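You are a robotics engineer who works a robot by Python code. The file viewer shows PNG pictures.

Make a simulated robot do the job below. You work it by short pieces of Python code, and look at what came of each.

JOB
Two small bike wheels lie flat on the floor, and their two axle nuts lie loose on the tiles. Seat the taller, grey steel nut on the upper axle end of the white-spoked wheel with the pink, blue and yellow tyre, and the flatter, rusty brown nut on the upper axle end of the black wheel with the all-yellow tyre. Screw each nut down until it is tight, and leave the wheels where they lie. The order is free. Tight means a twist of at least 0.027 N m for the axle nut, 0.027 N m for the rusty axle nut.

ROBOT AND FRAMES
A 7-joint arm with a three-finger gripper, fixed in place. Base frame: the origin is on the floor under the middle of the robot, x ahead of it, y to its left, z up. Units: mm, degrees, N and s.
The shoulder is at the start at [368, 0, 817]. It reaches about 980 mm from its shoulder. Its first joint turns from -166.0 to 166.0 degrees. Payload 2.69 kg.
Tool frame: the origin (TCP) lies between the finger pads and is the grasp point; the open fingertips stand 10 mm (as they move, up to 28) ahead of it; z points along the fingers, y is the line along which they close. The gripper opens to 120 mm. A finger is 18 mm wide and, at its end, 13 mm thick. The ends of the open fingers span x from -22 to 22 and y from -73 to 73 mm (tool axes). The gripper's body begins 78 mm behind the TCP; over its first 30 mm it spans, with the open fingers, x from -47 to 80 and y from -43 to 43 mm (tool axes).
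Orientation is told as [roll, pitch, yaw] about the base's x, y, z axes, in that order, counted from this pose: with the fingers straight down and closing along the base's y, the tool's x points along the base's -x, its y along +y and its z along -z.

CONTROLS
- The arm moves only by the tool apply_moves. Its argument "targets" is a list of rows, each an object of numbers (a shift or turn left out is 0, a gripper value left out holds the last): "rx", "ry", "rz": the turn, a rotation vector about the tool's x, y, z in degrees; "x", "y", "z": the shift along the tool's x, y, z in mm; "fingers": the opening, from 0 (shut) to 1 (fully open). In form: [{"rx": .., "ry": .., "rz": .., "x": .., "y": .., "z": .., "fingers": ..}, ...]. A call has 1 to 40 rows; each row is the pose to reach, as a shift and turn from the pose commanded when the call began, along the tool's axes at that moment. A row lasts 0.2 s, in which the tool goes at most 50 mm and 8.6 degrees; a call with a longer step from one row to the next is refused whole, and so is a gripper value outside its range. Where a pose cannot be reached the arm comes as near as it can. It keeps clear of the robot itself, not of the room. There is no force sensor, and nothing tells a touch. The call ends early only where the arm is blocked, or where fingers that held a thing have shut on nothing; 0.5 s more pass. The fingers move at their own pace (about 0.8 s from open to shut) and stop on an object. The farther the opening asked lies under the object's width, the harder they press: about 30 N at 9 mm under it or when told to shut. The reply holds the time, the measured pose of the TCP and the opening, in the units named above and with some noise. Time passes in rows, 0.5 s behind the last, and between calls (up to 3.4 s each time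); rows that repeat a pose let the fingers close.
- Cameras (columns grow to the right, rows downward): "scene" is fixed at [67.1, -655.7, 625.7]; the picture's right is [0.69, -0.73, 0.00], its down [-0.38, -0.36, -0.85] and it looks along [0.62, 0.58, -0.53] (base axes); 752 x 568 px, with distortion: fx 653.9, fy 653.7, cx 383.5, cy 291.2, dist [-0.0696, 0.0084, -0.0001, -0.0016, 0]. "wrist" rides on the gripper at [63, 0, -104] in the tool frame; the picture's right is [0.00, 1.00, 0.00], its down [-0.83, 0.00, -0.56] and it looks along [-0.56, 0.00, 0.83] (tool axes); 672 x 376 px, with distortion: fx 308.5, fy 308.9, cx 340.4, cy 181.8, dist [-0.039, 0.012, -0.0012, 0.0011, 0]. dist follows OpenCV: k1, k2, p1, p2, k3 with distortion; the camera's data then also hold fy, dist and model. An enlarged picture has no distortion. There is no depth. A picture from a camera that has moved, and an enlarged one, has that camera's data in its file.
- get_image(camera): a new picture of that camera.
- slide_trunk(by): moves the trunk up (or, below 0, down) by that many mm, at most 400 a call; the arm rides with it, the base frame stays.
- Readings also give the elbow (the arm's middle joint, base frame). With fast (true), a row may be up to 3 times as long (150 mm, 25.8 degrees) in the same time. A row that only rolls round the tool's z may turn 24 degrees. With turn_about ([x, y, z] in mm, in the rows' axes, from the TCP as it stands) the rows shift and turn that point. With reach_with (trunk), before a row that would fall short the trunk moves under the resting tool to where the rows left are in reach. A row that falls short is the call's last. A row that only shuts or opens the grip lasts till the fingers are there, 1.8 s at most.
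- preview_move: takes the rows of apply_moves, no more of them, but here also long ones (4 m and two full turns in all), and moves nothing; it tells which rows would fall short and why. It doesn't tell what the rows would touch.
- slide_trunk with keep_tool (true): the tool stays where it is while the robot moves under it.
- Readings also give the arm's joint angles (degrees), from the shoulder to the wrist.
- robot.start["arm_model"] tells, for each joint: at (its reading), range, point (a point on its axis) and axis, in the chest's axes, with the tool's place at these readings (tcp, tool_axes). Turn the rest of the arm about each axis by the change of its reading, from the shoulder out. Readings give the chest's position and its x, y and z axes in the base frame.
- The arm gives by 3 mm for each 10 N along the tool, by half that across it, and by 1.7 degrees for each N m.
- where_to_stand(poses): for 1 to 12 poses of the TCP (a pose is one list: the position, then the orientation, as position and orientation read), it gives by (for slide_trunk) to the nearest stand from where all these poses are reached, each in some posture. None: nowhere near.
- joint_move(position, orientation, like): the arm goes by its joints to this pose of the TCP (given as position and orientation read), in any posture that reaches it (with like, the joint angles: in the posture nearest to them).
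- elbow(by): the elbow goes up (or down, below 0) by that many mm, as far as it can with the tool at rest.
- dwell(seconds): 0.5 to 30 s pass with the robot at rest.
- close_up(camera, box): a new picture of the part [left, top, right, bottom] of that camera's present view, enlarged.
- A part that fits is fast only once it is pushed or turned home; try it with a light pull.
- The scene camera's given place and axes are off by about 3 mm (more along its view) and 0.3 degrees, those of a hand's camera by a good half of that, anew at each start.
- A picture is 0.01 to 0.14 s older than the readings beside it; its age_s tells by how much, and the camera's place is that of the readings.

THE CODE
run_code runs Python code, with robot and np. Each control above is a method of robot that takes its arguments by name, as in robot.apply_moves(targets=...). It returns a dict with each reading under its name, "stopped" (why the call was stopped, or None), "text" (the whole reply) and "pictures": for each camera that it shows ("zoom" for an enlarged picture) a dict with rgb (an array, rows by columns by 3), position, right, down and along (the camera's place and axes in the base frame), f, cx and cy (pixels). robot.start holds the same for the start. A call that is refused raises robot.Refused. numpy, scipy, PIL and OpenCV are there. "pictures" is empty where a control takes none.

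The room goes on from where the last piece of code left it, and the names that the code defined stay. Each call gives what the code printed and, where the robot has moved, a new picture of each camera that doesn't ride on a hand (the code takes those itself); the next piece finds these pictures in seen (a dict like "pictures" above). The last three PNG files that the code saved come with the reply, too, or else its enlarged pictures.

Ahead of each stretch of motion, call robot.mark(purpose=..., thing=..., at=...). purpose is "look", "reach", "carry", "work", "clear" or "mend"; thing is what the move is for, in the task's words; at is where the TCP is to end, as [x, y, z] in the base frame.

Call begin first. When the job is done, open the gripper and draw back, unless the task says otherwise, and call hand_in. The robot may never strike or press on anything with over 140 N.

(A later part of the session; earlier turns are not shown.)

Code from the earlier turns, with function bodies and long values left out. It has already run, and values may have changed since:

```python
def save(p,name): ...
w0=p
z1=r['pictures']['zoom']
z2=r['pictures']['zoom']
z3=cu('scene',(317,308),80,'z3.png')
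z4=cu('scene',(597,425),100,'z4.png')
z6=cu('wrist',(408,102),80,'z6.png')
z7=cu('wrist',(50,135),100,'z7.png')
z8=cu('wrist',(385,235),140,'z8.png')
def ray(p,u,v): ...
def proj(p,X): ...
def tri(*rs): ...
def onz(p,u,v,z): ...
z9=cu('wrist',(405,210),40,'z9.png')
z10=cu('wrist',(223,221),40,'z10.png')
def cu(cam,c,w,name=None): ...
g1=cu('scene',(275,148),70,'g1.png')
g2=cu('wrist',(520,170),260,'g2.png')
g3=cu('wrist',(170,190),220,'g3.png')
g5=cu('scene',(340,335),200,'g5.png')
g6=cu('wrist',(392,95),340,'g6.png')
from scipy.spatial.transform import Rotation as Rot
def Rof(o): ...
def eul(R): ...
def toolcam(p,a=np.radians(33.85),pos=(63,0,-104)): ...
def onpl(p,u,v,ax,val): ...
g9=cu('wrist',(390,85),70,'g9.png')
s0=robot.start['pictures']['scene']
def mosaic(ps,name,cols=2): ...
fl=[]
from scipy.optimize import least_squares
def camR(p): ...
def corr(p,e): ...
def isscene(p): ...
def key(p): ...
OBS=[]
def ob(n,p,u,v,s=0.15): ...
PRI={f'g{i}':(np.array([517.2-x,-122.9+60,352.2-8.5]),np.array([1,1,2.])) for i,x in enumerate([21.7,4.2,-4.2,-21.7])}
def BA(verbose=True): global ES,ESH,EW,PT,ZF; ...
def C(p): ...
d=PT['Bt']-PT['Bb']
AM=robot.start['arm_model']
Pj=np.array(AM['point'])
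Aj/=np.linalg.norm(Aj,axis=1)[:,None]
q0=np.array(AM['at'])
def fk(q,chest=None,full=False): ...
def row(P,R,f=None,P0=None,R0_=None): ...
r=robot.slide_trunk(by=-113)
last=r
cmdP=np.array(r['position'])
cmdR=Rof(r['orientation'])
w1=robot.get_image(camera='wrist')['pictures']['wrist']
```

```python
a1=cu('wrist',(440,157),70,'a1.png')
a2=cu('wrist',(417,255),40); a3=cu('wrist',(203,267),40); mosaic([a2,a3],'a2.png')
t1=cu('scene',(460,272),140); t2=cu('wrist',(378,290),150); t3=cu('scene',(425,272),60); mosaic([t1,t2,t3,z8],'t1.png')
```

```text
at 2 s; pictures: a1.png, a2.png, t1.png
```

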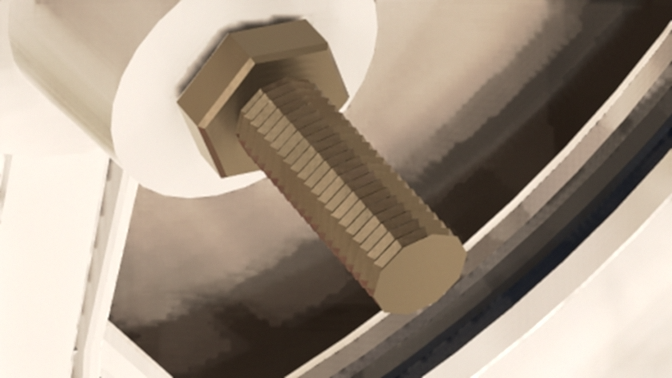

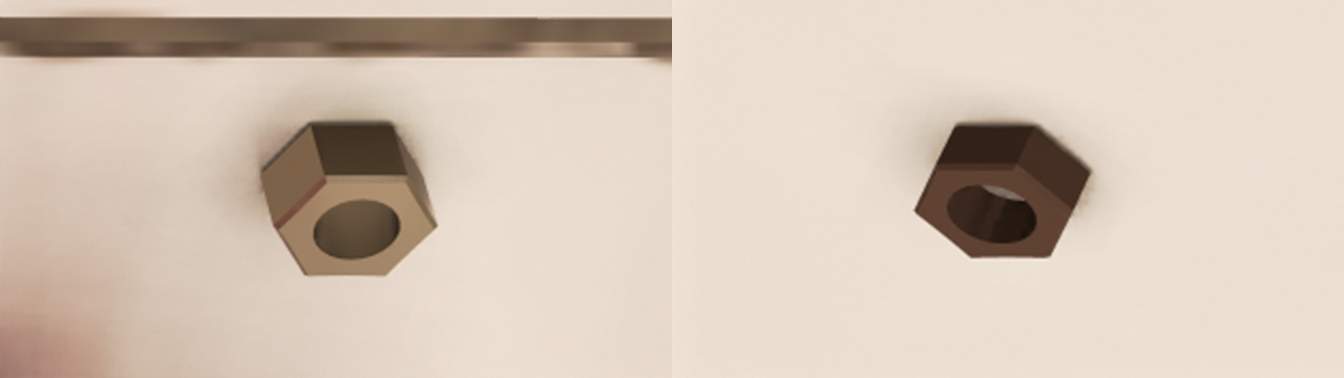

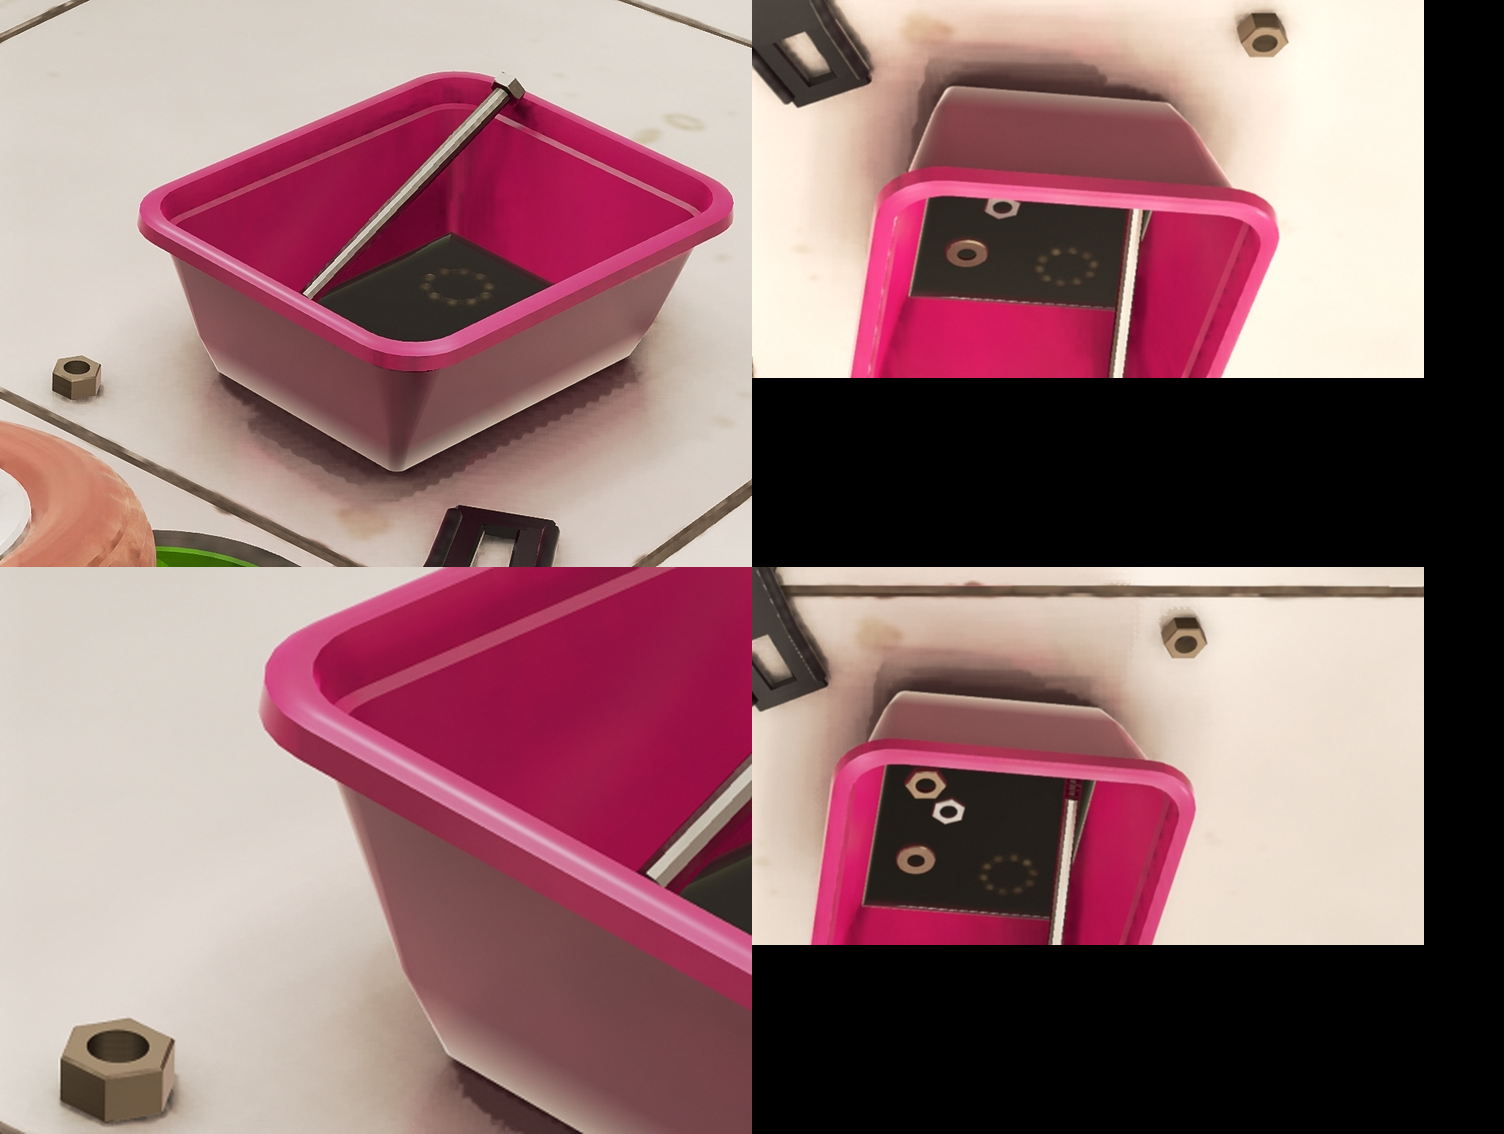

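```python
import cv2
ob('At',a1,419.5,274);ob('NA',a2,357,229.5);ob('NB',a3,992-672,214);ob('tA',a2,311,123);ob('tB',a3,957-672,125)
BA()
def ortho(p,c,ex,ey,half,res):
    n=int(2*half*res); g=(np.arange(n)-(n-1)/2)/res
    U,V=np.meshgrid(g,-g); X=np.array(c)+U[...,None]*np.array(ex)+V[...,None]*np.array(ey)
    uv=proj(p,X.reshape(-1,3)).reshape(n,n,2).astype(np.float32)
    return cv2.remap(p['rgb'],uv[...,0],uv[...,1],cv2.INTER_LINEAR)
ims=[]
for z in (56,62,68):
    A_=ortho(C(t1),[850,-40,z],[1,0,0],[0,1,0],110,2.2);B_=ortho(C(z8),[850,-40,z],[1,0,0],[0,1,0],110,2.2)
    ims.append((A_//2+B_//2))
mosaic(ims,'o1.png',3)
ims=[]
for yaw in (30,-30,90,150,-90,-150):
    im=ortho(C(t1),[820,0,62],[1,0,0],[0,1,0],60,4).copy();R=Rof([0,0,yaw])
    for (x0,x1,y0,y1) in [(-23,23,12,33),(-10,10,-33,-12)]:
        pts=np.array([(R@[x,y,0])[:2] for x,y in [(x0,y0),(x1,y0),(x1,y1),(x0,y1)]])
        cv2.polylines(im,[np.int32(np.c_[240+4*pts[:,0],240-4*pts[:,1]])],True,(0,0,255),2)
    cv2.putText(im,str(yaw),(10,30),0,1,(0,0,0),2);ims.append(im)
mosaic(ims,'o2.png',3)
```

```text
cost 15.626380071565299 44
ES [ 3.25  0.4  -3.12 -0.29 -0.06 -0.01] [1.72 1.06 2.69 0.06 0.11 0.1 ]
EW [ 0.53 -0.52  0.59 -0.03 -0.12  0.16] [0.67 0.61 1.09 0.1  0.11 0.12]
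floor 1.1015465928563357 1.4781401518066182
Ab [581.99 -38.95  97.11] [0.98 0.85 1.37]
At [585.88 -31.83 120.87] [0.83 0.72 1.11]
Bb [ 600.2  -479.31  116.3 ] [1.4  1.52 1.19]
Bt [ 599.98 -479.18  156.88] [1.35 1.49 1.07]
NA [819.57  -0.57   9.12] [1.68 1.19 1.49]
NB [ 849.64 -349.83    7.14] [1.82 1.41 1.44]
g0 [495.39 -62.89 343.64] [0.62 0.65 1.  ]
g1 [512.98 -62.82 343.82] [0.64 0.66 1.  ]
g2 [521.28 -62.87 343.65] [0.66 0.66 0.99]
g3 [539.08 -62.77 343.86] [0.7  0.67 0.99]
t0 [1202.04 -197.64    1.08] [3.24 1.82 1.55]
t1 [1201.38  201.26    1.09] [3.45 2.41 1.55]
t2 [ 802.7  -596.85    0.94] [2.07 1.99 1.52]
t3 [ 802.67 -602.41    1.25] [2.08 2.01 1.52]
tA [812.29  -4.72   1.13] [1.61 1.2  1.47]
tB [ 842.49 -354.15    1.16] [1.81 1.41 1.45]
at 2 s; pictures: o1.png, o2.png
```

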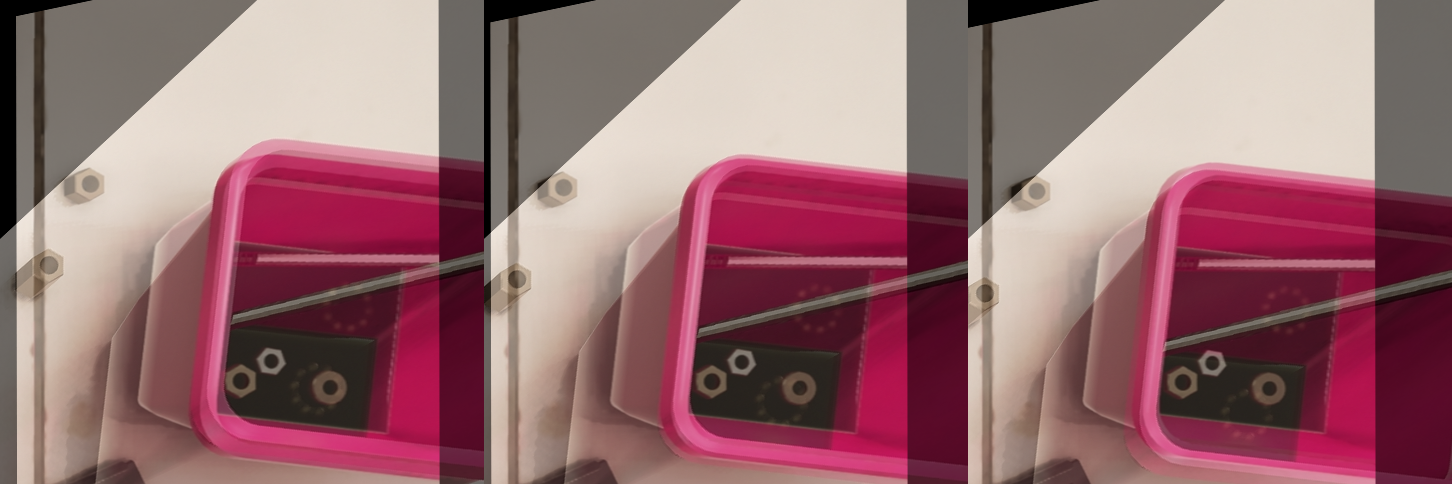

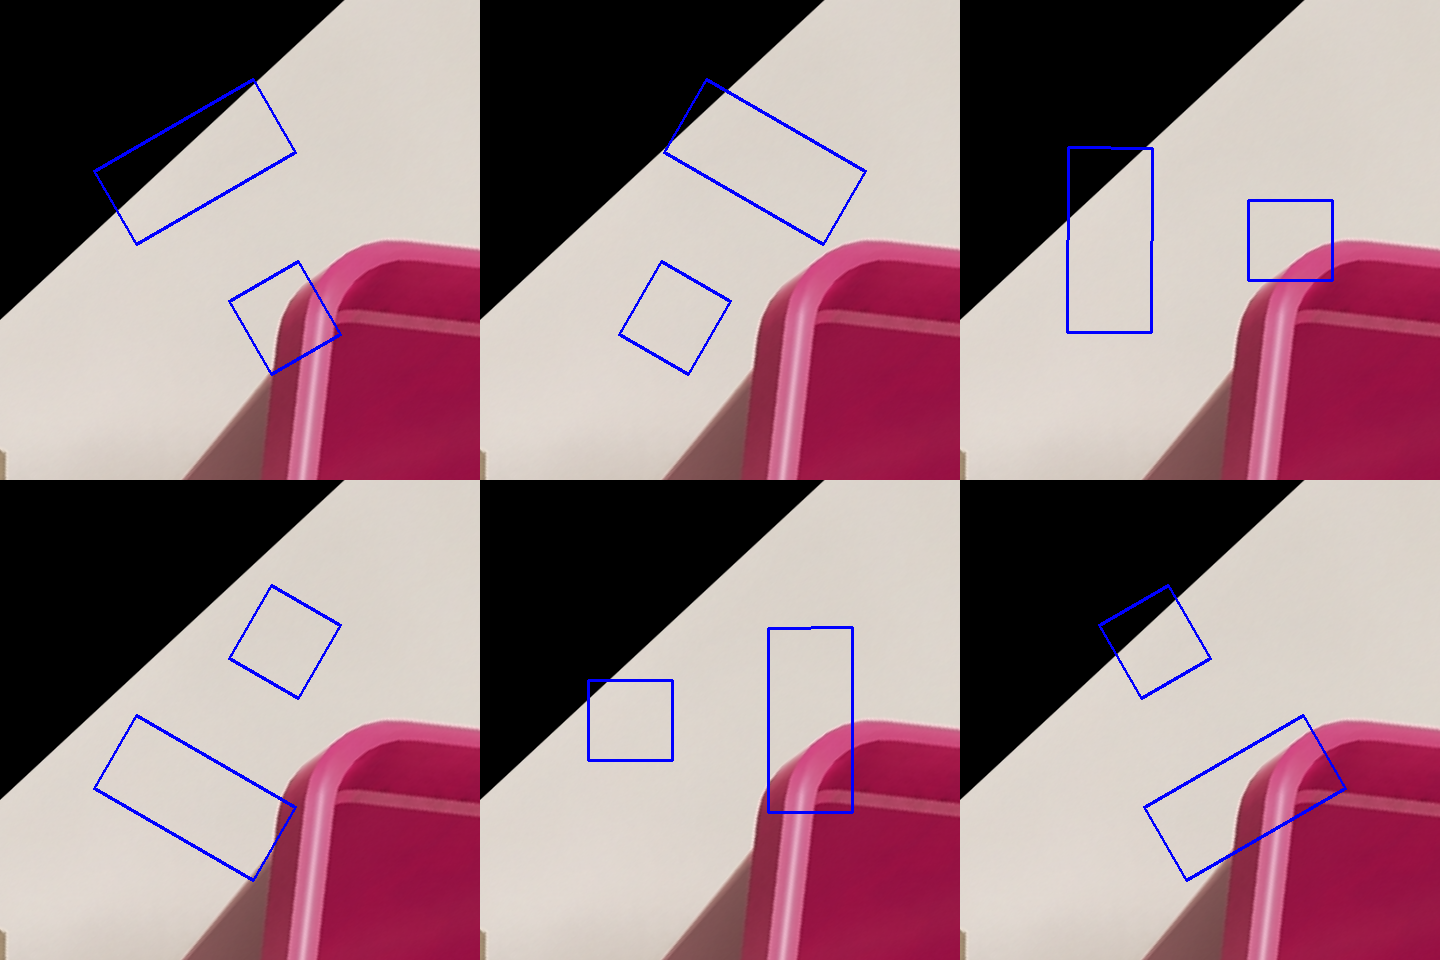

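```python
LOG=[]
cmdR=Rof([0,0,0]);cmdF=1.0
def send(poses,**kw):
    """poses: list of (P,R,f)"""
    global cmdP,cmdR,cmdF,last
    rows=[row(P,R,f) for P,R,f in poses]
    r=robot.apply_moves(targets=rows,**kw); last=r
    cmdP=np.array(poses[-1][0],float);cmdR=poses[-1][1]
    for _,_,f in poses:
        if f is not None: cmdF=f
    LOG.append((cmdP.copy(),cmdR.copy(),{k:v for k,v in r.items() if k!='pictures'}))
    print('t',r['time_s'],'cmd',cmdP,eul(cmdR),'| meas',r['position'],r['orientation'],'w',r['width'],'q',r['joint angles'],'STOP' if r['stopped'] else '',r['stopped'] or '')
    return r
def bez(ctrl,s):
    c=np.array(ctrl,float)
    while len(c)>1: c=c[:-1]*(1-s)+c[1:]*s
    return c[0]
def plan(P,R,via=(),f=None,vmax=42,wmax=7.8,nmin=2,Rfun=None):
    ctrl=[cmdP,*via,P]; rv=Rot.from_matrix(cmdR.T@R).as_rotvec()
    Rf=Rfun or (lambda s: cmdR@Rot.from_rotvec(rv*s).as_matrix())
    for n in range(nmin,41):
        t=np.arange(n+1)/n; a=.25
        s=np.where(t<a,t*t/(2*a*(1-a)),np.where(t>1-a,1-(1-t)**2/(2*a*(1-a)),(t-a/2)/(1-a)))
        Ps=np.array([bez(ctrl,x) for x in s]);Rs=[Rf(x) for x in s]
        if np.linalg.norm(np.diff(Ps,axis=0),axis=1).max()<=vmax and max(np.degrees(Rot.from_matrix(Rs[i].T@Rs[i+1]).magnitude()) for i in range(n))<=wmax: break
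    return [(Ps[i],Rs[i],f) for i in range(1,n+1)]
robot.mark(purpose='reach',thing='grey steel axle nut',at=[818,0,30])
r=send(plan([815,2,105],Rof([0,0,-30]),via=[[790,-8,215]],f=27/120))
print(r['text'],r['pictures'].keys())
w2=robot.get_image(camera='wrist')['pictures']['wrist'];save(w2,'w2.png')
b1=cu('wrist',proj(C(w2),PT['NA'])[0],60);b2=cu('wrist',(340,130),200);mosaic([b1,b2],'b1.png')
b3=cu('scene',proj(C(s0),cmdP-[0,0,15])[0],70,'b3.png')
```

```text
t 6.0 cmd [815.   2. 105.] [  0.   0. -30.] | meas [814.2, 1.1, 103.7] [-0.1, 0.2, -29.8] w 26.2 q [-1.1, 86.7, -1.0, 90.4, 20.8, 3.3, 10.2]  
time_s: 6.0
position: [814.2, 1.1, 103.7]
orientation: [-0.1, 0.2, -29.8]
width: 26.2
joint angles: [-1.1, 86.7, -1.0, 90.4, 20.8, 3.3, 10.2]
elbow: [761.7, 9.7, 688.9]
joints allow a turn about the tool's z of: [210.0, -270.0]
trunk travel left (down, up): [0.0, 586.0]
chest position: [367.6, -0.1, 701.9]
chest axes: [[1.0, 0.0, -0.0015], [0.0, 1.0, -0.0002], [0.0015, 0.0002, 1.0]] dict_keys([])
at 6 s; pictures: scene, w2.png, b1.png, b3.png
```

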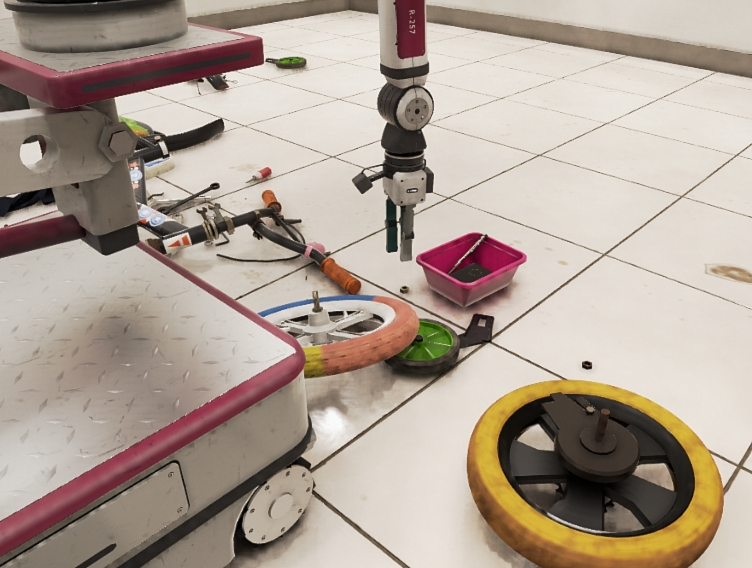

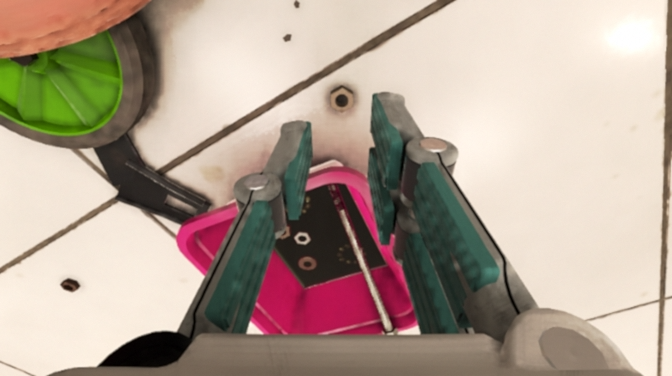

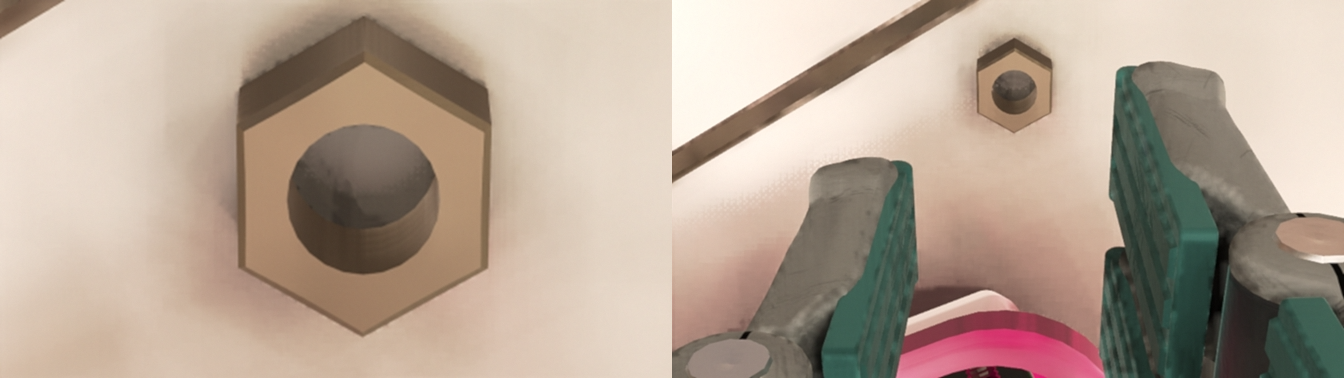

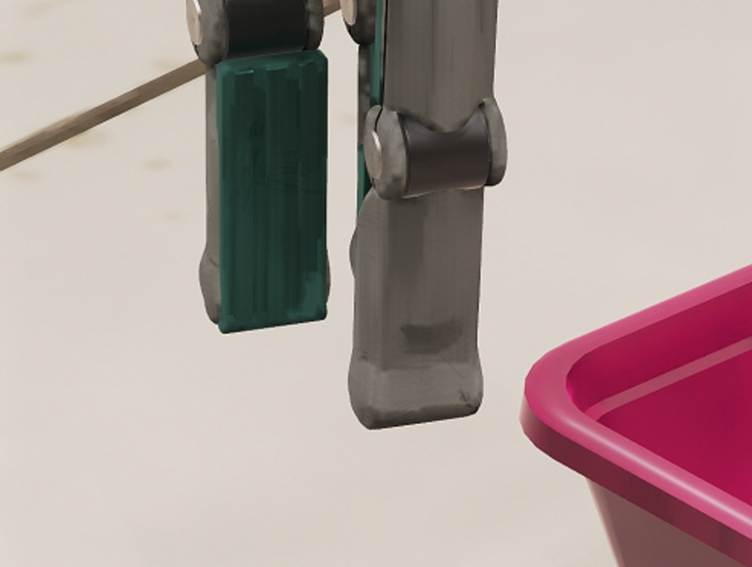

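```python
ob('NA',b1,363.3,199)
b4=cu('wrist',(70,285),40);b5=cu('wrist',(385,110),70);b6=cu('scene',proj(C(s0),onz(C(b3),272,325,78))[0],30);b7=cu('wrist',(335,200),130)
mosaic([b4,b5,b6,b7],'b4.png')
def mount(p,r):
    R=Rof(r['orientation']);return R.T@(p['position']-r['position']),R.T@camR(p)
np.set_printoptions(precision=4,suppress=True)
for p,r_ in [(w0,robot.start),(w2,last)]: print(*mount(p,r_))
np.set_printoptions(precision=2,suppress=True)
```

```text
[  63.5843   -0.9893 -104.4892] [[ 0.005  -0.8305 -0.557 ]
 [ 1.      0.0038  0.0033]
 [-0.0006 -0.557   0.8305]]
[  61.4641    1.4716 -103.8888] [[ 0.0024 -0.8323 -0.5543]
 [ 1.      0.0013  0.0024]
 [-0.0013 -0.5543  0.8323]]
at 6 s; pictures: b4.png
```

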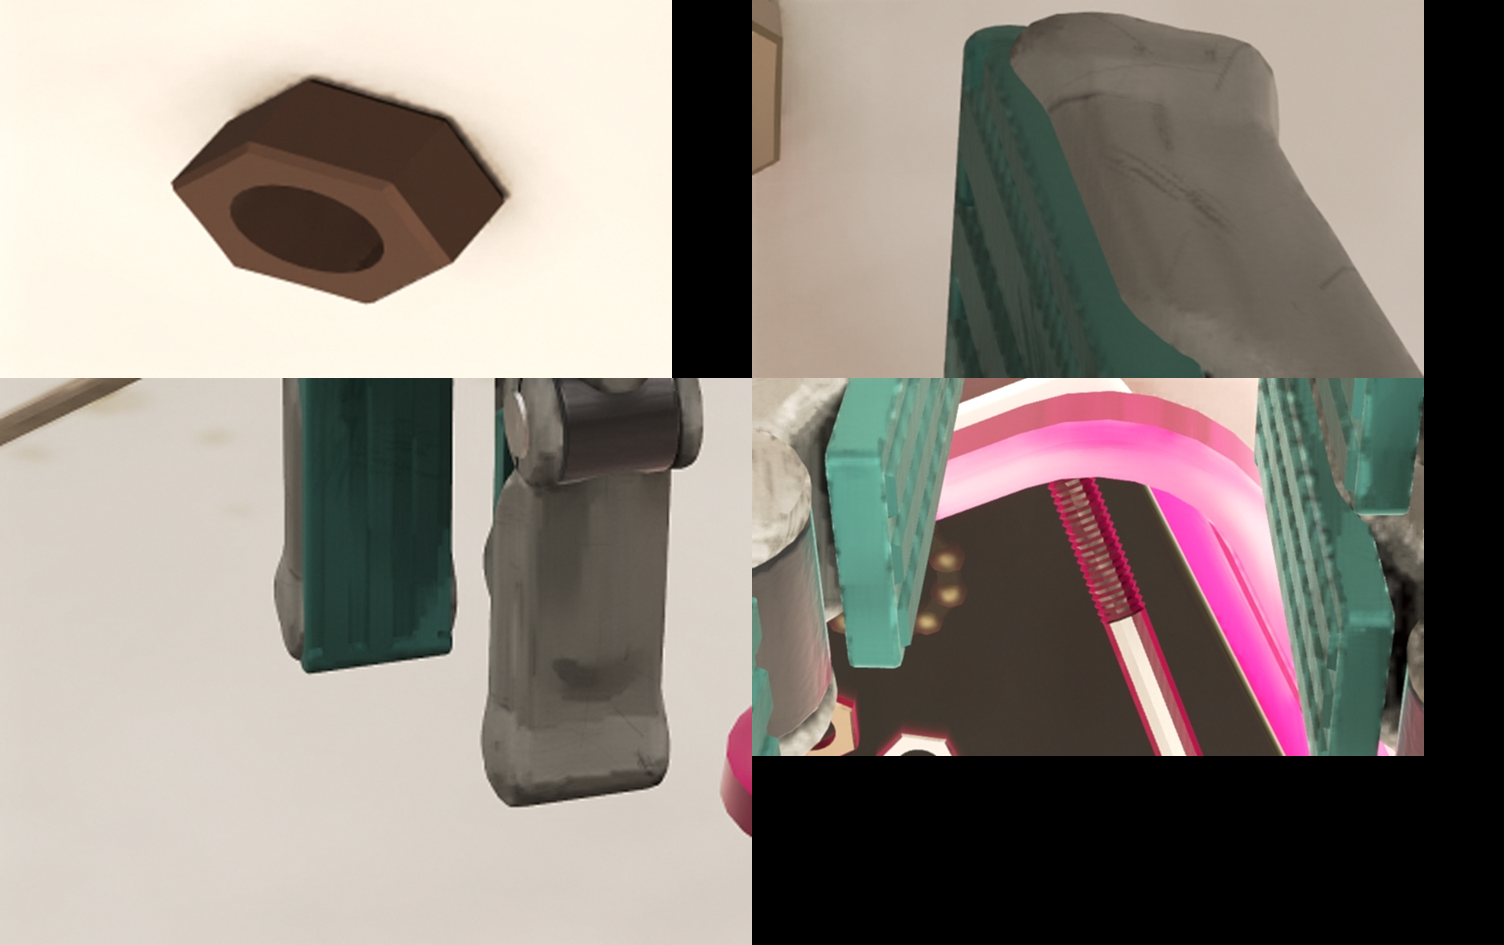

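```python
SH={}  # key -> dict(reading, cmd, campose)
def shot(p,r,cmd=None): SH[key(p)]=dict(P=np.array(r['position']),R=Rof(r['orientation']),cP=np.array(p['position']),cR=camR(p),cmd=cmd)
shot(w0,robot.start);shot(w1,dict(position=[516.3,-122.5,240.3],orientation=[0,.1,.1]));shot(w2,last,(cmdP.copy(),cmdR.copy()))
aa=np.radians(33.8);MP=np.array([63.,0,-104]);MR=np.c_[[0,1,0],[-np.cos(aa),0,-np.sin(aa)],[-np.sin(aa),0,np.cos(aa)]]
def rv(v): return Rot.from_rotvec(np.radians(v)).as_matrix()
def lg(R): return Rot.from_matrix(R).as_rotvec(degrees=True)
def withpose(p,P,R):
    q=dict(p);q['position']=P;q['right'],q['down'],q['along']=R.T;return q
TP={}  # tool-fixed points: name -> (shot key, xyz, sigma)
for i,x in enumerate([21.7,4.2,-4.2,-21.7]): TP[f'g{i}']=(key(w0),np.array([x,60,8.5]),np.array([.3,.5,2]))
TP['g4']=(key(w0),np.array([8.8,-60,8.5]),np.array([.3,.5,2]));TP['g5']=(key(w0),np.array([-8.8,-60,8.5]),np.array([.3,.5,2]))
ob('g4',g3,410,38,1.);ob('g5',g3,441,150,1.)
ob('NB',b4,307,228.5)
TP['h0']=(key(w2),np.array([21.7,13.2,26]),np.array([.3,.5,3]));TP['h1']=(key(w2),np.array([4.2,13.2,26]),np.array([.3,.5,3]))
ob('h0',b5,966-752,38,.7);ob('h0',b3,224,333,.2);ob('h1',b3,326,319,.2);ob('h1',b2,1110-672,196,.8)
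def BA(show=None):
    global ES,EW,PT,ZF,POSE
    names=sorted({o[0] for o in OBS}); shots=[k for k in SH if any(key(o[1])==k for o in OBS)]
    X0=[]
    for n in names:
        if n in TP: k,x,_=TP[n];X0.append(SH[k]['P']+SH[k]['R']@x)
        elif n in PT: X0.append(PT[n])
        else: X0.append(tri(*[ray(o[1],o[2],o[3]) for o in OBS if o[0]==n])[0])
    n0=19+6*len(shots)
    pi=np.array([names.index(o[0]) for o in OBS]);ki=np.array([len(shots) if isscene(o[1]) else shots.index(key(o[1])) for o in OBS])
    dirs=np.array([camR(o[1]).T@ray(o[1],o[2],o[3])[1] for o in OBS]);xy=dirs[:,:2]/dirs[:,2:]
    sg=np.array([o[4]/(654 if isscene(o[1]) else 308.5) for o in OBS]);Rs=camR(s0)
    def poses(x): return [(SH[k]['P']+x[19+6*i:22+6*i],SH[k]['R']@rv(x[22+6*i:25+6*i])) for i,k in enumerate(shots)]
    def res(x):
        r=[x[:6]/[2,2,4,.25,.25,.25],(x[6:12]-x[13:19])/[1.2,1.2,2,.15,.15,.15],[x[12]/1.5],x[13:19]/[.3,.3,.3,.15,.15,.15]]
        PS=poses(x);CP=[];CR=[];Rm=MR@rv(x[9:12]);Rn=MR@rv(x[16:19])
        for i,k in enumerate(shots):
            P,R=PS[i];s=SH[k]
            r.append(x[19+6*i:25+6*i]/[.6,.6,.6,.12,.12,.12])
            r.append((P+R@(MP+MR@x[13:16])-s['cP'])/1.0);r.append(lg(s['cR'].T@R@Rn)/.15)
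            CP.append(P+R@(MP+MR@x[6:9]));CR.append(R@Rm)
        CP.append(s0['position']+Rs@x[:3]);CR.append(Rs@rv(x[3:6]));CP=np.array(CP);CR=np.array(CR)
        X=x[n0:].reshape(-1,3)
        v=np.einsum('nij,ni->nj',CR[ki],X[pi]-CP[ki]);r.append(((v[:,:2]/v[:,2:]-xy)/sg[:,None]).ravel())
        for i,n in enumerate(names):
            if n[0]=='t': r.append([(X[i,2]-x[12])/.4])
            if n in TP:
                k,xx,s=TP[n];P,R=PS[shots.index(k)];r.append((R.T@(X[i]-P)-xx)/s)
        return np.concatenate(r)
    s=least_squares(res,np.r_[np.zeros(n0),np.ravel(X0)],loss='soft_l1',f_scale=2.)
    x=s.x; sd=np.sqrt(np.diag(np.linalg.inv(s.jac.T@s.jac)))
    ES=x[:6];EW=x[6:12];ZF=x[12];POSE=dict(zip(shots,poses(x)));PT=dict(zip(names,x[n0:].reshape(-1,3)))
    print('cost',2*s.cost,len(s.fun)-len(x));print('ES',ES,sd[:6]);print('EW',EW,sd[6:12]);print('floor',ZF,sd[12])
    P,R=POSE[shots[-1]];print('pose',P,eul(R))
    for i,n in enumerate(names):
        if show is None or n in show: print(n,PT[n],sd[n0+3*i:n0+3*i+3],'tool',R.T@(PT[n]-P))
def T(p): return withpose(p,MP+MR@EW[:3],MR@rv(EW[3:]))   # wrist cam in tool frame
def C(p):
    if isscene(p): return corr(p,ES)
    k=key(p);P,R=POSE[k] if k in POSE else (SH[k]['P'],SH[k]['R'])
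    return withpose(p,P+R@(MP+MR@EW[:3]),R@MR@rv(EW[3:]))
BA()
P_,R_=POSE[key(w2)];zn=(R_.T@(PT['NA']-P_))[2]
for q in [(364,51),(491,124),(488,268),(363,337),(238,268),(237,126),(288,199),(439,199)]: print(onpl(T(b1),*q,2,zn+.5))
ims=[]
for z in (58,63):
    A_=ortho(C(t3),[835,-5,z],[1,0,0],[0,1,0],35,8);B_=ortho(C(b7),[835,-5,z],[1,0,0],[0,1,0],35,8)
    for im in (A_.copy(),B_.copy()):
        R=Rof([0,0,-30])
        for (x0,x1,y0,y1) in [(-22,22,7,28),(-10,10,-28,-7)]:
            pts=np.array([(R@[x,y,0]+PT['NA'])[:2]-[835,-5] for x,y in [(x0,y0),(x1,y0),(x1,y1),(x0,y1)]])
            cv2.polylines(im,[np.int32(np.c_[280+8*pts[:,0],280-8*pts[:,1]])],True,(0,0,255),1)
        ims.append(im)
mosaic(ims,'o2.png',2)
```

```text
cost 23.32886814339186 78
ES [ 2.31  0.33 -2.94 -0.3  -0.02  0.03] [1.41 0.96 1.86 0.05 0.08 0.09]
EW [-0.12 -0.92  0.51 -0.04 -0.04  0.02] [0.36 0.45 0.68 0.11 0.09 0.11]
floor 0.8522294016147657 0.9798607403649324
pose [814.64   1.31 103.8 ] [ -0.11   0.21 -29.79]
Ab [581.64 -38.94  97.21] [0.7  0.67 1.15] tool [ 182.19 -150.67    7.57]
At [585.52 -31.84 120.98] [0.51 0.49 0.88] tool [ 182.44 -142.63  -16.21]
Bb [ 599.75 -478.92  116.05] [0.88 0.98 0.86] tool [ -52.02 -523.56  -11.4 ]
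Bt [ 599.54 -478.79  156.61] [0.82 0.95 0.79] tool [ -51.63 -523.63  -51.97]
NA [818.93  -0.67   9.19] [0.67 0.53 0.95] tool [-5.06  0.59 94.59]
NB [ 849.14 -349.72    6.95] [0.95 0.8  0.96] tool [-204.69 -287.33   96.66]
g0 [494.91 -63.06 343.79] [0.49 0.56 0.91] tool [ 246.41 -215.18 -238.64]
g1 [512.41 -63.01 343.98] [0.5  0.55 0.9 ] tool [ 231.24 -206.45 -238.91]
g2 [520.77 -62.99 343.71] [0.5  0.55 0.89] tool [ 223.99 -202.27 -238.67]
g3 [538.34 -62.99 344.03] [0.5  0.54 0.89] tool [ 208.75 -193.54 -239.07]
g4 [ 508.01 -183.05  343.38] [0.5  0.58 1.09] tool [ 175.43 -312.81 -238.31]
g5 [ 525.65 -182.99  344.04] [0.5  0.57 1.04] tool [ 160.15 -303.99 -239.04]
h0 [802.3   23.66  77.76] [0.61 0.53 0.9 ] tool [21.72 13.32 26.09]
h1 [817.49  15.05  77.53] [0.62 0.55 0.89] tool [ 4.25 13.39 26.26]
t0 [1201.54 -197.87    0.81] [1.78 1.04 1.07] tool [-435.12   19.54  101.32]
t1 [1201.15  200.89    0.83] [2.02 1.41 1.05] tool [-236.68  365.42  101.35]
t2 [ 802.13 -596.63    0.65] [1.22 1.2  1.02] tool [-286.57 -524.95  103.12]
t3 [ 802.09 -602.19    0.97] [1.23 1.21 1.02] tool [-289.3  -529.79  102.8 ]
tA [811.99  -4.71   0.93] [0.85 0.67 0.98] tool [ -1.07  -6.34 102.87]
tB [ 841.98 -354.04    0.98] [0.98 0.8  0.98] tool [-200.64 -294.62  102.66]
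[ 3.51  0.63 95.09]
[-0.74  8.02 95.09]
[-9.41  8.04 95.09]
[-13.72   0.6   95.09]
[-9.41 -6.86 95.09]
[-0.85 -6.76 95.09]
[-5.2  -3.84 95.09]
[-5.2   5.06 95.09]
at 6 s; pictures: o2.png
```

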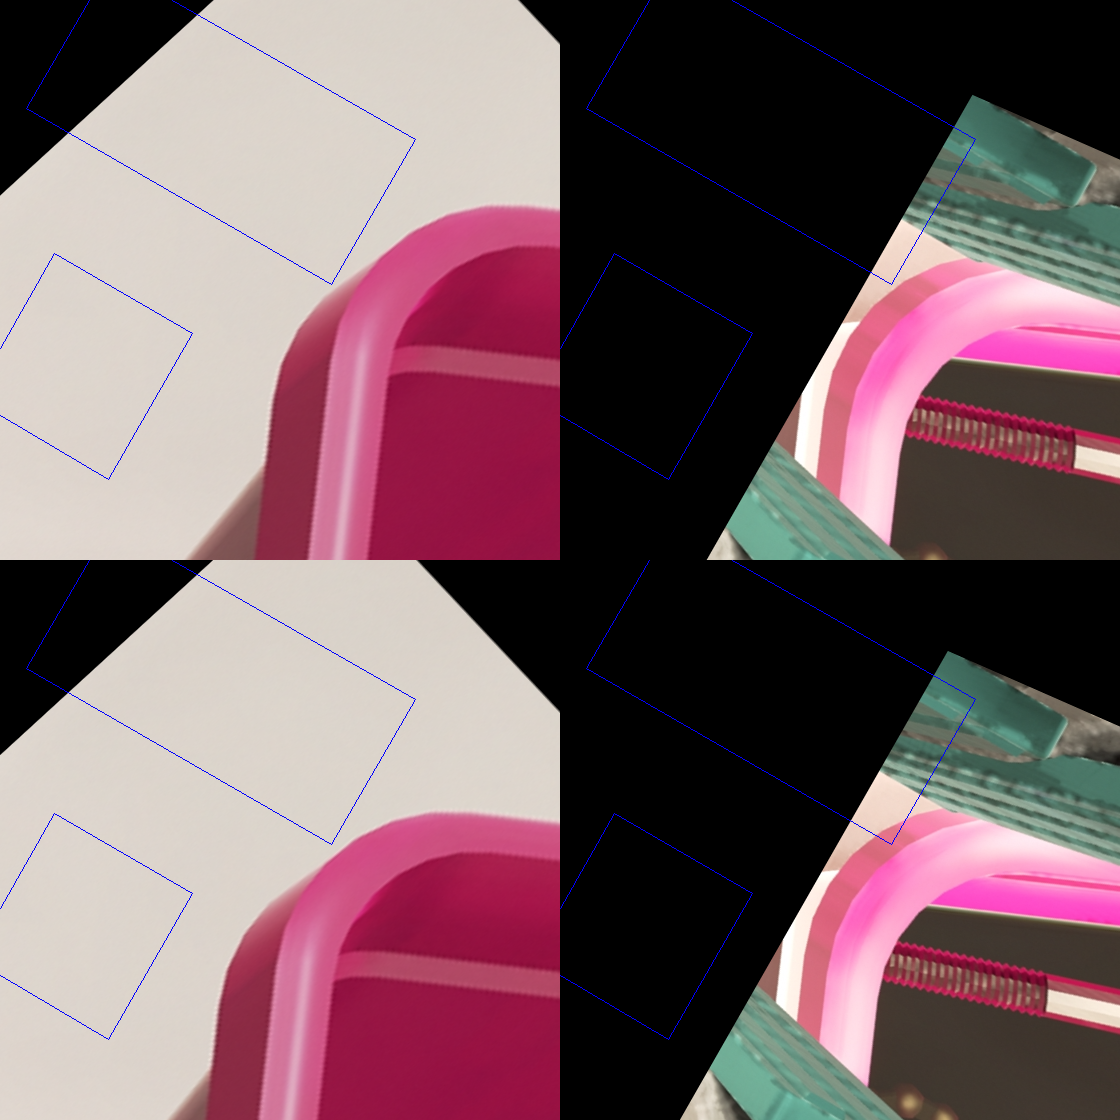

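```python
robot.mark(purpose='reach',thing='grey steel axle nut',at=[815,2,30])
r=send(plan(cmdP+[0,0.5,-74],cmdR,vmax=22))
def wshot():
    p=robot.get_image(camera='wrist')['pictures']['wrist'];shot(p,last,(cmdP.copy(),cmdR.copy()));return p
w3=wshot()
c1=cu('wrist',(340,135),150);c2=cu('scene',(408,272),70);mosaic([c1,c2],'c1.png')
c3=cu('wrist',proj(C(w3),PT['NA'])[0],90,'c3.png')
```

```text
t 7.5 cmd [815.    2.5  31. ] [  0.   0. -30.] | meas [815.0, 0.5, 31.8] [-0.1, 0.2, -29.8] w 26.2 q [-1.5, 97.8, -1.7, 77.7, 21.0, 5.1, 10.8]
at 7 s; pictures: scene, c1.png, c3.png
```

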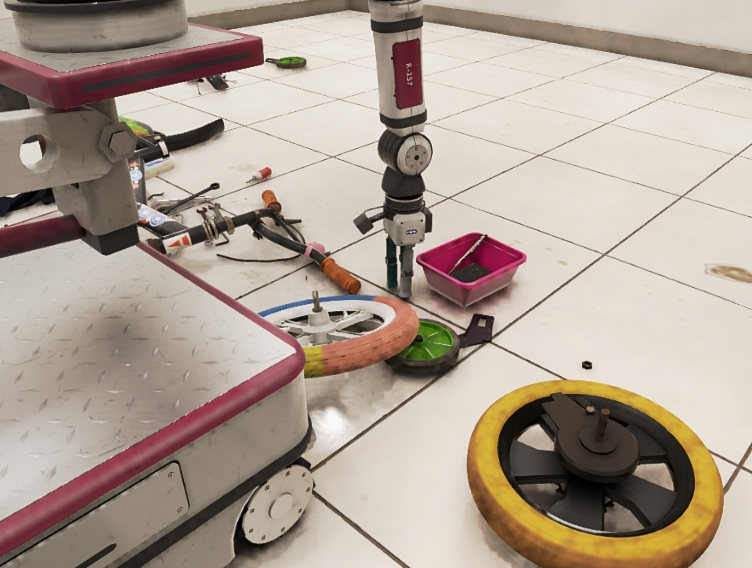

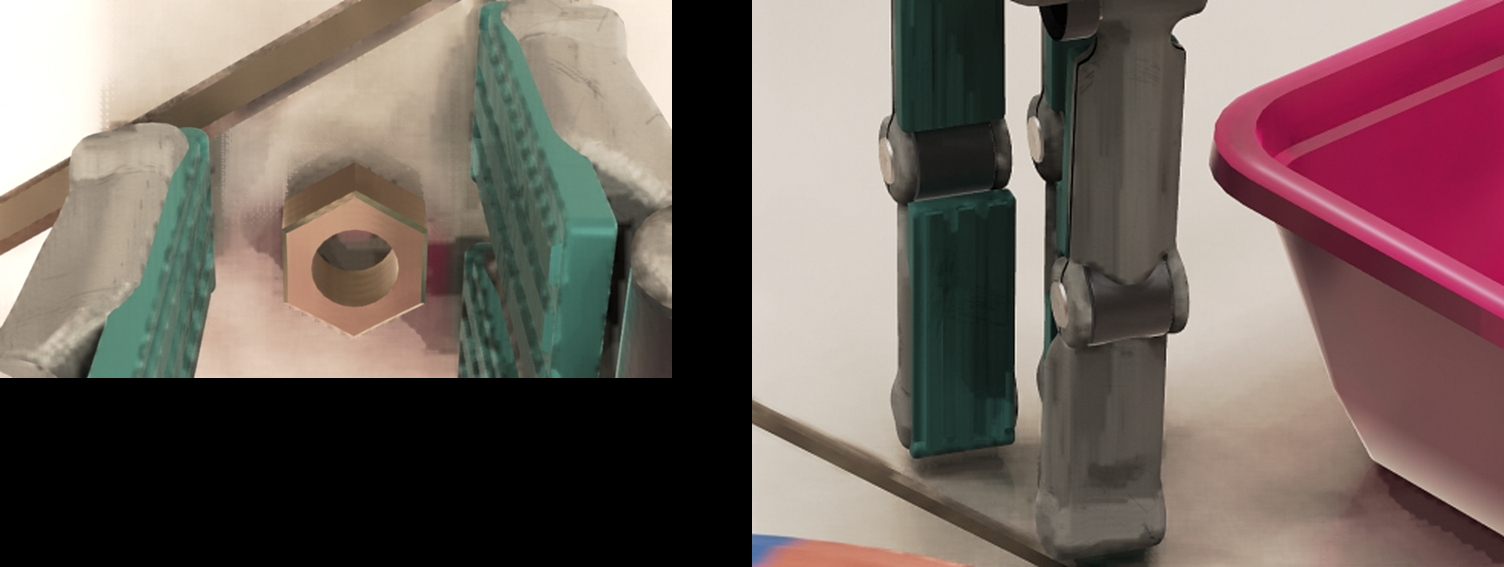

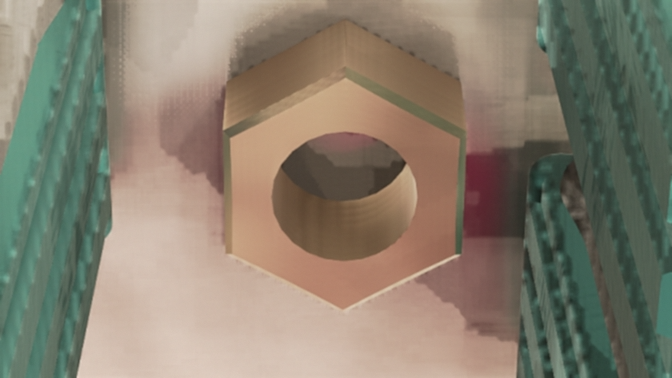

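```python
ob('NA',c3,344.5,196)
TP['i0']=(key(w3),np.array([21.72,13.3,26.15]),np.array([.2,.2,.5]));TP['i1']=(key(w3),np.array([4.25,13.35,26.2]),np.array([.2,.2,.5]))
ob('i0',c2,914-752,459,.2);ob('i1',c2,1015-752,443,.2)
BA(['NA','NB','At','Bt','i0','i1'])
def hexfit(p,pts,angs,Rr=8.66,z0=24,free=False):
    """pts pixel corners, angs nominal angle in the camera's frame (tool)"""
    def res(x):
        a=np.radians(np.array(angs)+x[3]);L=np.c_[np.cos(a),np.sin(a),0*a]*Rr
        if free: L=L@rv([x[4],x[5],0]).T
        return (proj(p,x[:3]+L)-np.array(pts)).ravel()
    s=least_squares(res,[0,0,z0,0,0,0] if free else [0,0,z0,0]);return s.x,np.abs(s.fun).max()
pts=[(345,67),(466,131),(462,255),(345,311),(226,253),(223,132)]
print(hexfit(T(c3),pts,[0,60,120,180,240,300]),hexfit(T(c3),pts,[0,60,120,180,240,300],free=True))
print(hexfit(T(b1),[(364,51),(491,124),(488,268),(363,337),(238,268),(237,126)],[0,60,120,180,240,300],z0=90))
```

```text
cost 27.860950450572606 90
ES [ 2.23  0.34 -3.32 -0.28 -0.01  0.02] [1.36 0.92 1.76 0.05 0.07 0.09]
EW [-0.18 -0.77  0.26 -0.05 -0.02  0.02] [0.35 0.37 0.62 0.1  0.09 0.1 ]
floor 0.9937731208750592 0.7699103843263275
pose [814.75   0.55  31.8 ] [ -0.12   0.25 -29.8 ]
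At [585.75 -31.74 121.22] [0.47 0.46 0.69] tool [ 183.06 -142.    -88.33]
Bt [ 599.81 -478.87  156.79] [0.8  0.86 0.64] tool [ -51.17 -523.1  -124.13]
NA [819.42  -0.46   9.39] [0.51 0.42 0.64] tool [-4.65  1.5  22.39]
NB [ 849.68 -349.73    7.11] [0.86 0.68 0.73] tool [-204.48 -286.56   24.4 ]
i0 [802.33  22.93   5.6 ] [0.46 0.42 0.57] tool [21.79 13.31 26.27]
i1 [817.58  14.23   5.55] [0.46 0.42 0.57] tool [ 4.23 13.34 26.24]
(array([-5.3 ,  1.52, 23.93, -0.1 ]), np.float64(1.6108005344843548)) (array([-5.28,  1.52, 23.89, -0.29, -0.83,  0.08]), np.float64(1.133164237225742))
(array([-5.68,  0.64, 96.33, -0.03]), np.float64(1.2222943690051409))
at 7 s; pictures: none, as the robot has not moved
```

```python
P1=cmdP+cmdR@[0,1.3,2.0]
r=send([(P1,cmdR,None),(P1,cmdR,0.0)])
w4=wshot()
c1=cu('wrist',(340,135),150);c2=cu('scene',(408,272),70);mosaic([c1,c2],'c1.png')
d3=cu('wrist',(343,153),90,'c3.png')
```

```text
t 8.2 cmd [815.65   3.63  29.  ] [  0.   0. -30.] | meas [816.4, 2.1, 28.9] [-0.2, -0.2, -29.9] w 15.4 q [-2.1, 98.1, -2.0, 77.3, 21.2, 4.8, 11.1]
at 8 s; pictures: scene, c1.png, c3.png
```

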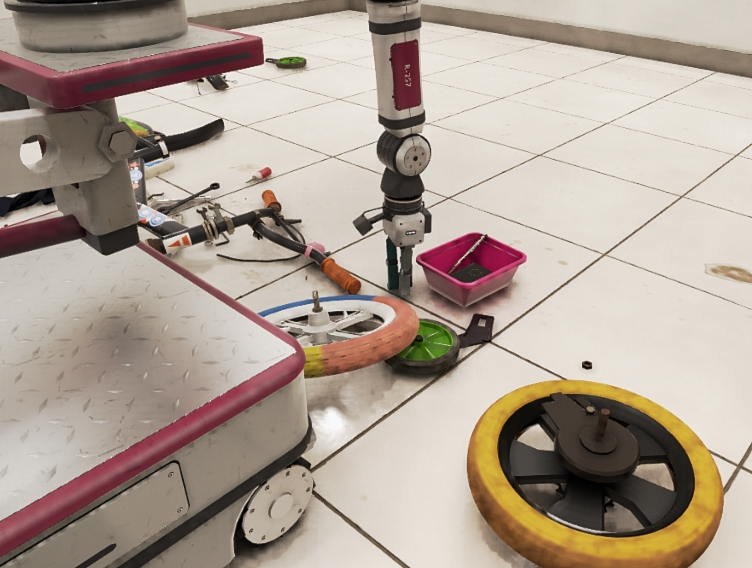

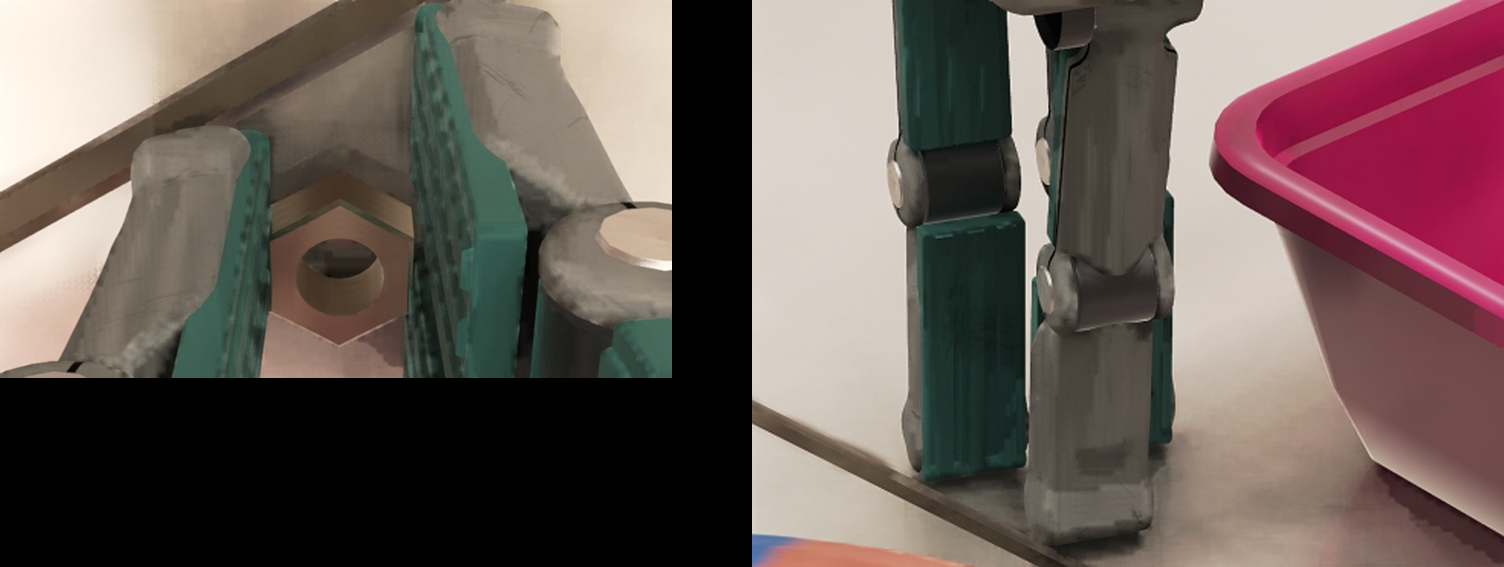

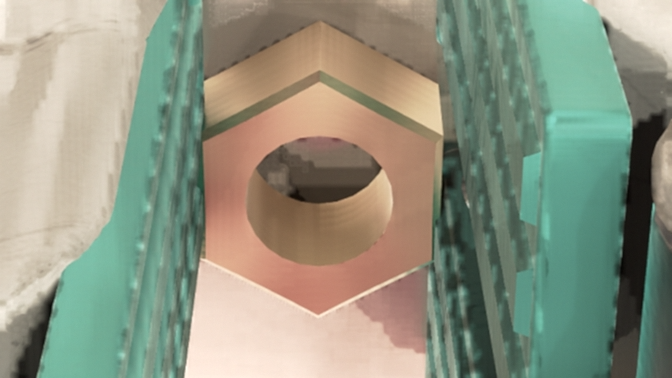

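```python
print(hexfit(T(d3),[(320,70),(443,135),(438,260),(318,317)],[0,60,120,180]))
from scipy.ndimage import map_coordinates, gaussian_filter1d
def basis(n):
    n=np.array(n)/np.linalg.norm(n);e1=np.cross([0,1,0],n);e1/=np.linalg.norm(e1);return e1,np.cross(n,e1),n
dA=PT['At']-PT['Ab'];dA/=np.linalg.norm(dA);print(dA)
e1,e2,_=basis(dA)
ims=[ortho(C(p),PT['At']-dA*56,e1,e2,170,1.5) for p in (g6,w1,g5)]
for im in ims:
    for rr in (90,100,110): cv2.circle(im,(255,255),int(rr*1.5),(0,255,0),1)
mosaic(ims,'o1.png',3)
o,d=ray(C(g9),226,76); n1=np.cross(d,PT['At']-o);n1/=np.linalg.norm(n1)
o,d=ray(C(z3),408,462); n2=np.cross(d,PT['At']-o);n2/=np.linalg.norm(n2)
x=np.cross(n1,n2);np.set_printoptions(precision=3);print(x/np.linalg.norm(x),n1,n2,n1@dA,n2@dA)
```

```text
(array([-4.91, -0.09, 21.38,  0.4 ]), np.float64(0.7509177427610325))
[0.15 0.28 0.95]
[0.117 0.276 0.954] [ 0.732 -0.674  0.105] [ 0.797 -0.599  0.075] 0.021628163696102994 0.024812637870598918
at 8 s; pictures: o1.png
```

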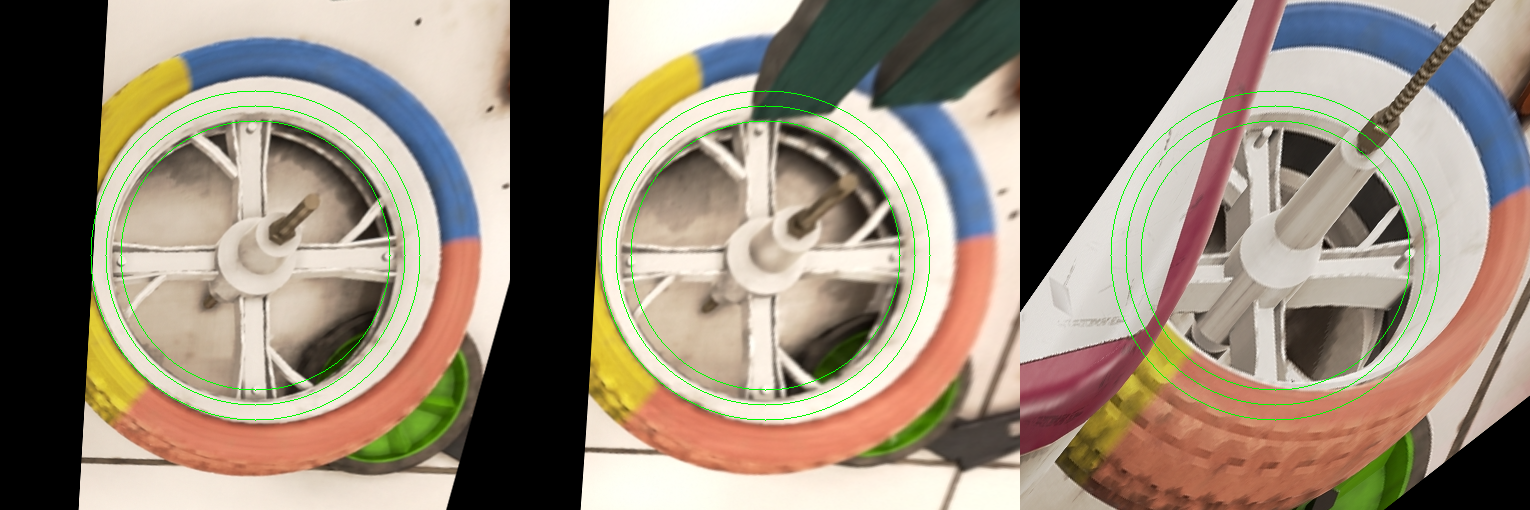

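```python
so=[(g6,(362.5,40),180),(g6,(464.5,169),90),(g6,(332,297.5),0),(g6,(216,209),270),(g5,(161,234.5),90),(g5,(458,195),0)]
def res(x):
    n=np.array([x[0],x[1],1]);e1,e2,n=basis(n);r=[]
    for p,uv,a in so:
        a=np.radians(a+x[4]);X=PT['At']-n*x[2]+x[3]*(np.cos(a)*e1+np.sin(a)*e2);r+=list(proj(C(p),X)[0]-uv)
    return r
s=least_squares(res,[.15,.3,54,88,0]);print(s.x,s.fun);nA=basis([s.x[0],s.x[1],1])[2];print(nA,n1@nA,n2@nA)
def Rax(n,yaw):
    """tool pointing along -n, with heading yaw"""
    ax=np.cross([0,0,1],n);s_=np.linalg.norm(ax)
    Rt=np.eye(3) if s_<1e-9 else Rot.from_rotvec(ax/s_*np.arcsin(s_)).as_matrix()
    return Rt@Rof([0,0,yaw])
def ik(P,R,qs):
    def f(q):
        p,Rt=fk(q,last);return np.r_[p-P,lg(R.T@Rt)*5,(q-qs)*.01]
    return least_squares(f,qs).x
q=np.array(last['joint angles'])
for yaw in (-30,0,50,100,150):
    q=ik(PT['At']+nA*60,Rax(nA,yaw),q);print(yaw,q)
    print(robot.preview_move(targets=[row([805,8,130],cmdR),row(PT['At']+nA*60,Rax(nA,yaw))])['text'])
```

```text
[ 0.139  0.308 58.135 88.856  1.252] [ 0.893 -0.574  0.234 -0.272  1.714  0.27   0.401  0.437  0.813  0.439
  0.189  0.332]
[0.131 0.292 0.947] -0.0011389902472412087 0.001237421346524694
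-30 [-17.915  81.343  -4.641 126.965  31.092 -18.414  17.953]
every row is in reach
0 [-22.725  81.886  -8.365 126.968  17.563 -16.215   4.218]
every row is in reach
50 [-29.355  83.155 -13.459 126.968  -5.875 -15.439 -18.535]
every row is in reach
100 [-36.438  85.195 -18.81  126.962 -28.891 -17.924 -41.337]
every row is in reach
150 [-46.275  89.256 -26.003 126.956 -47.861 -25.379 -66.207]
every row is in reach
at 8 s; pictures: scene
```

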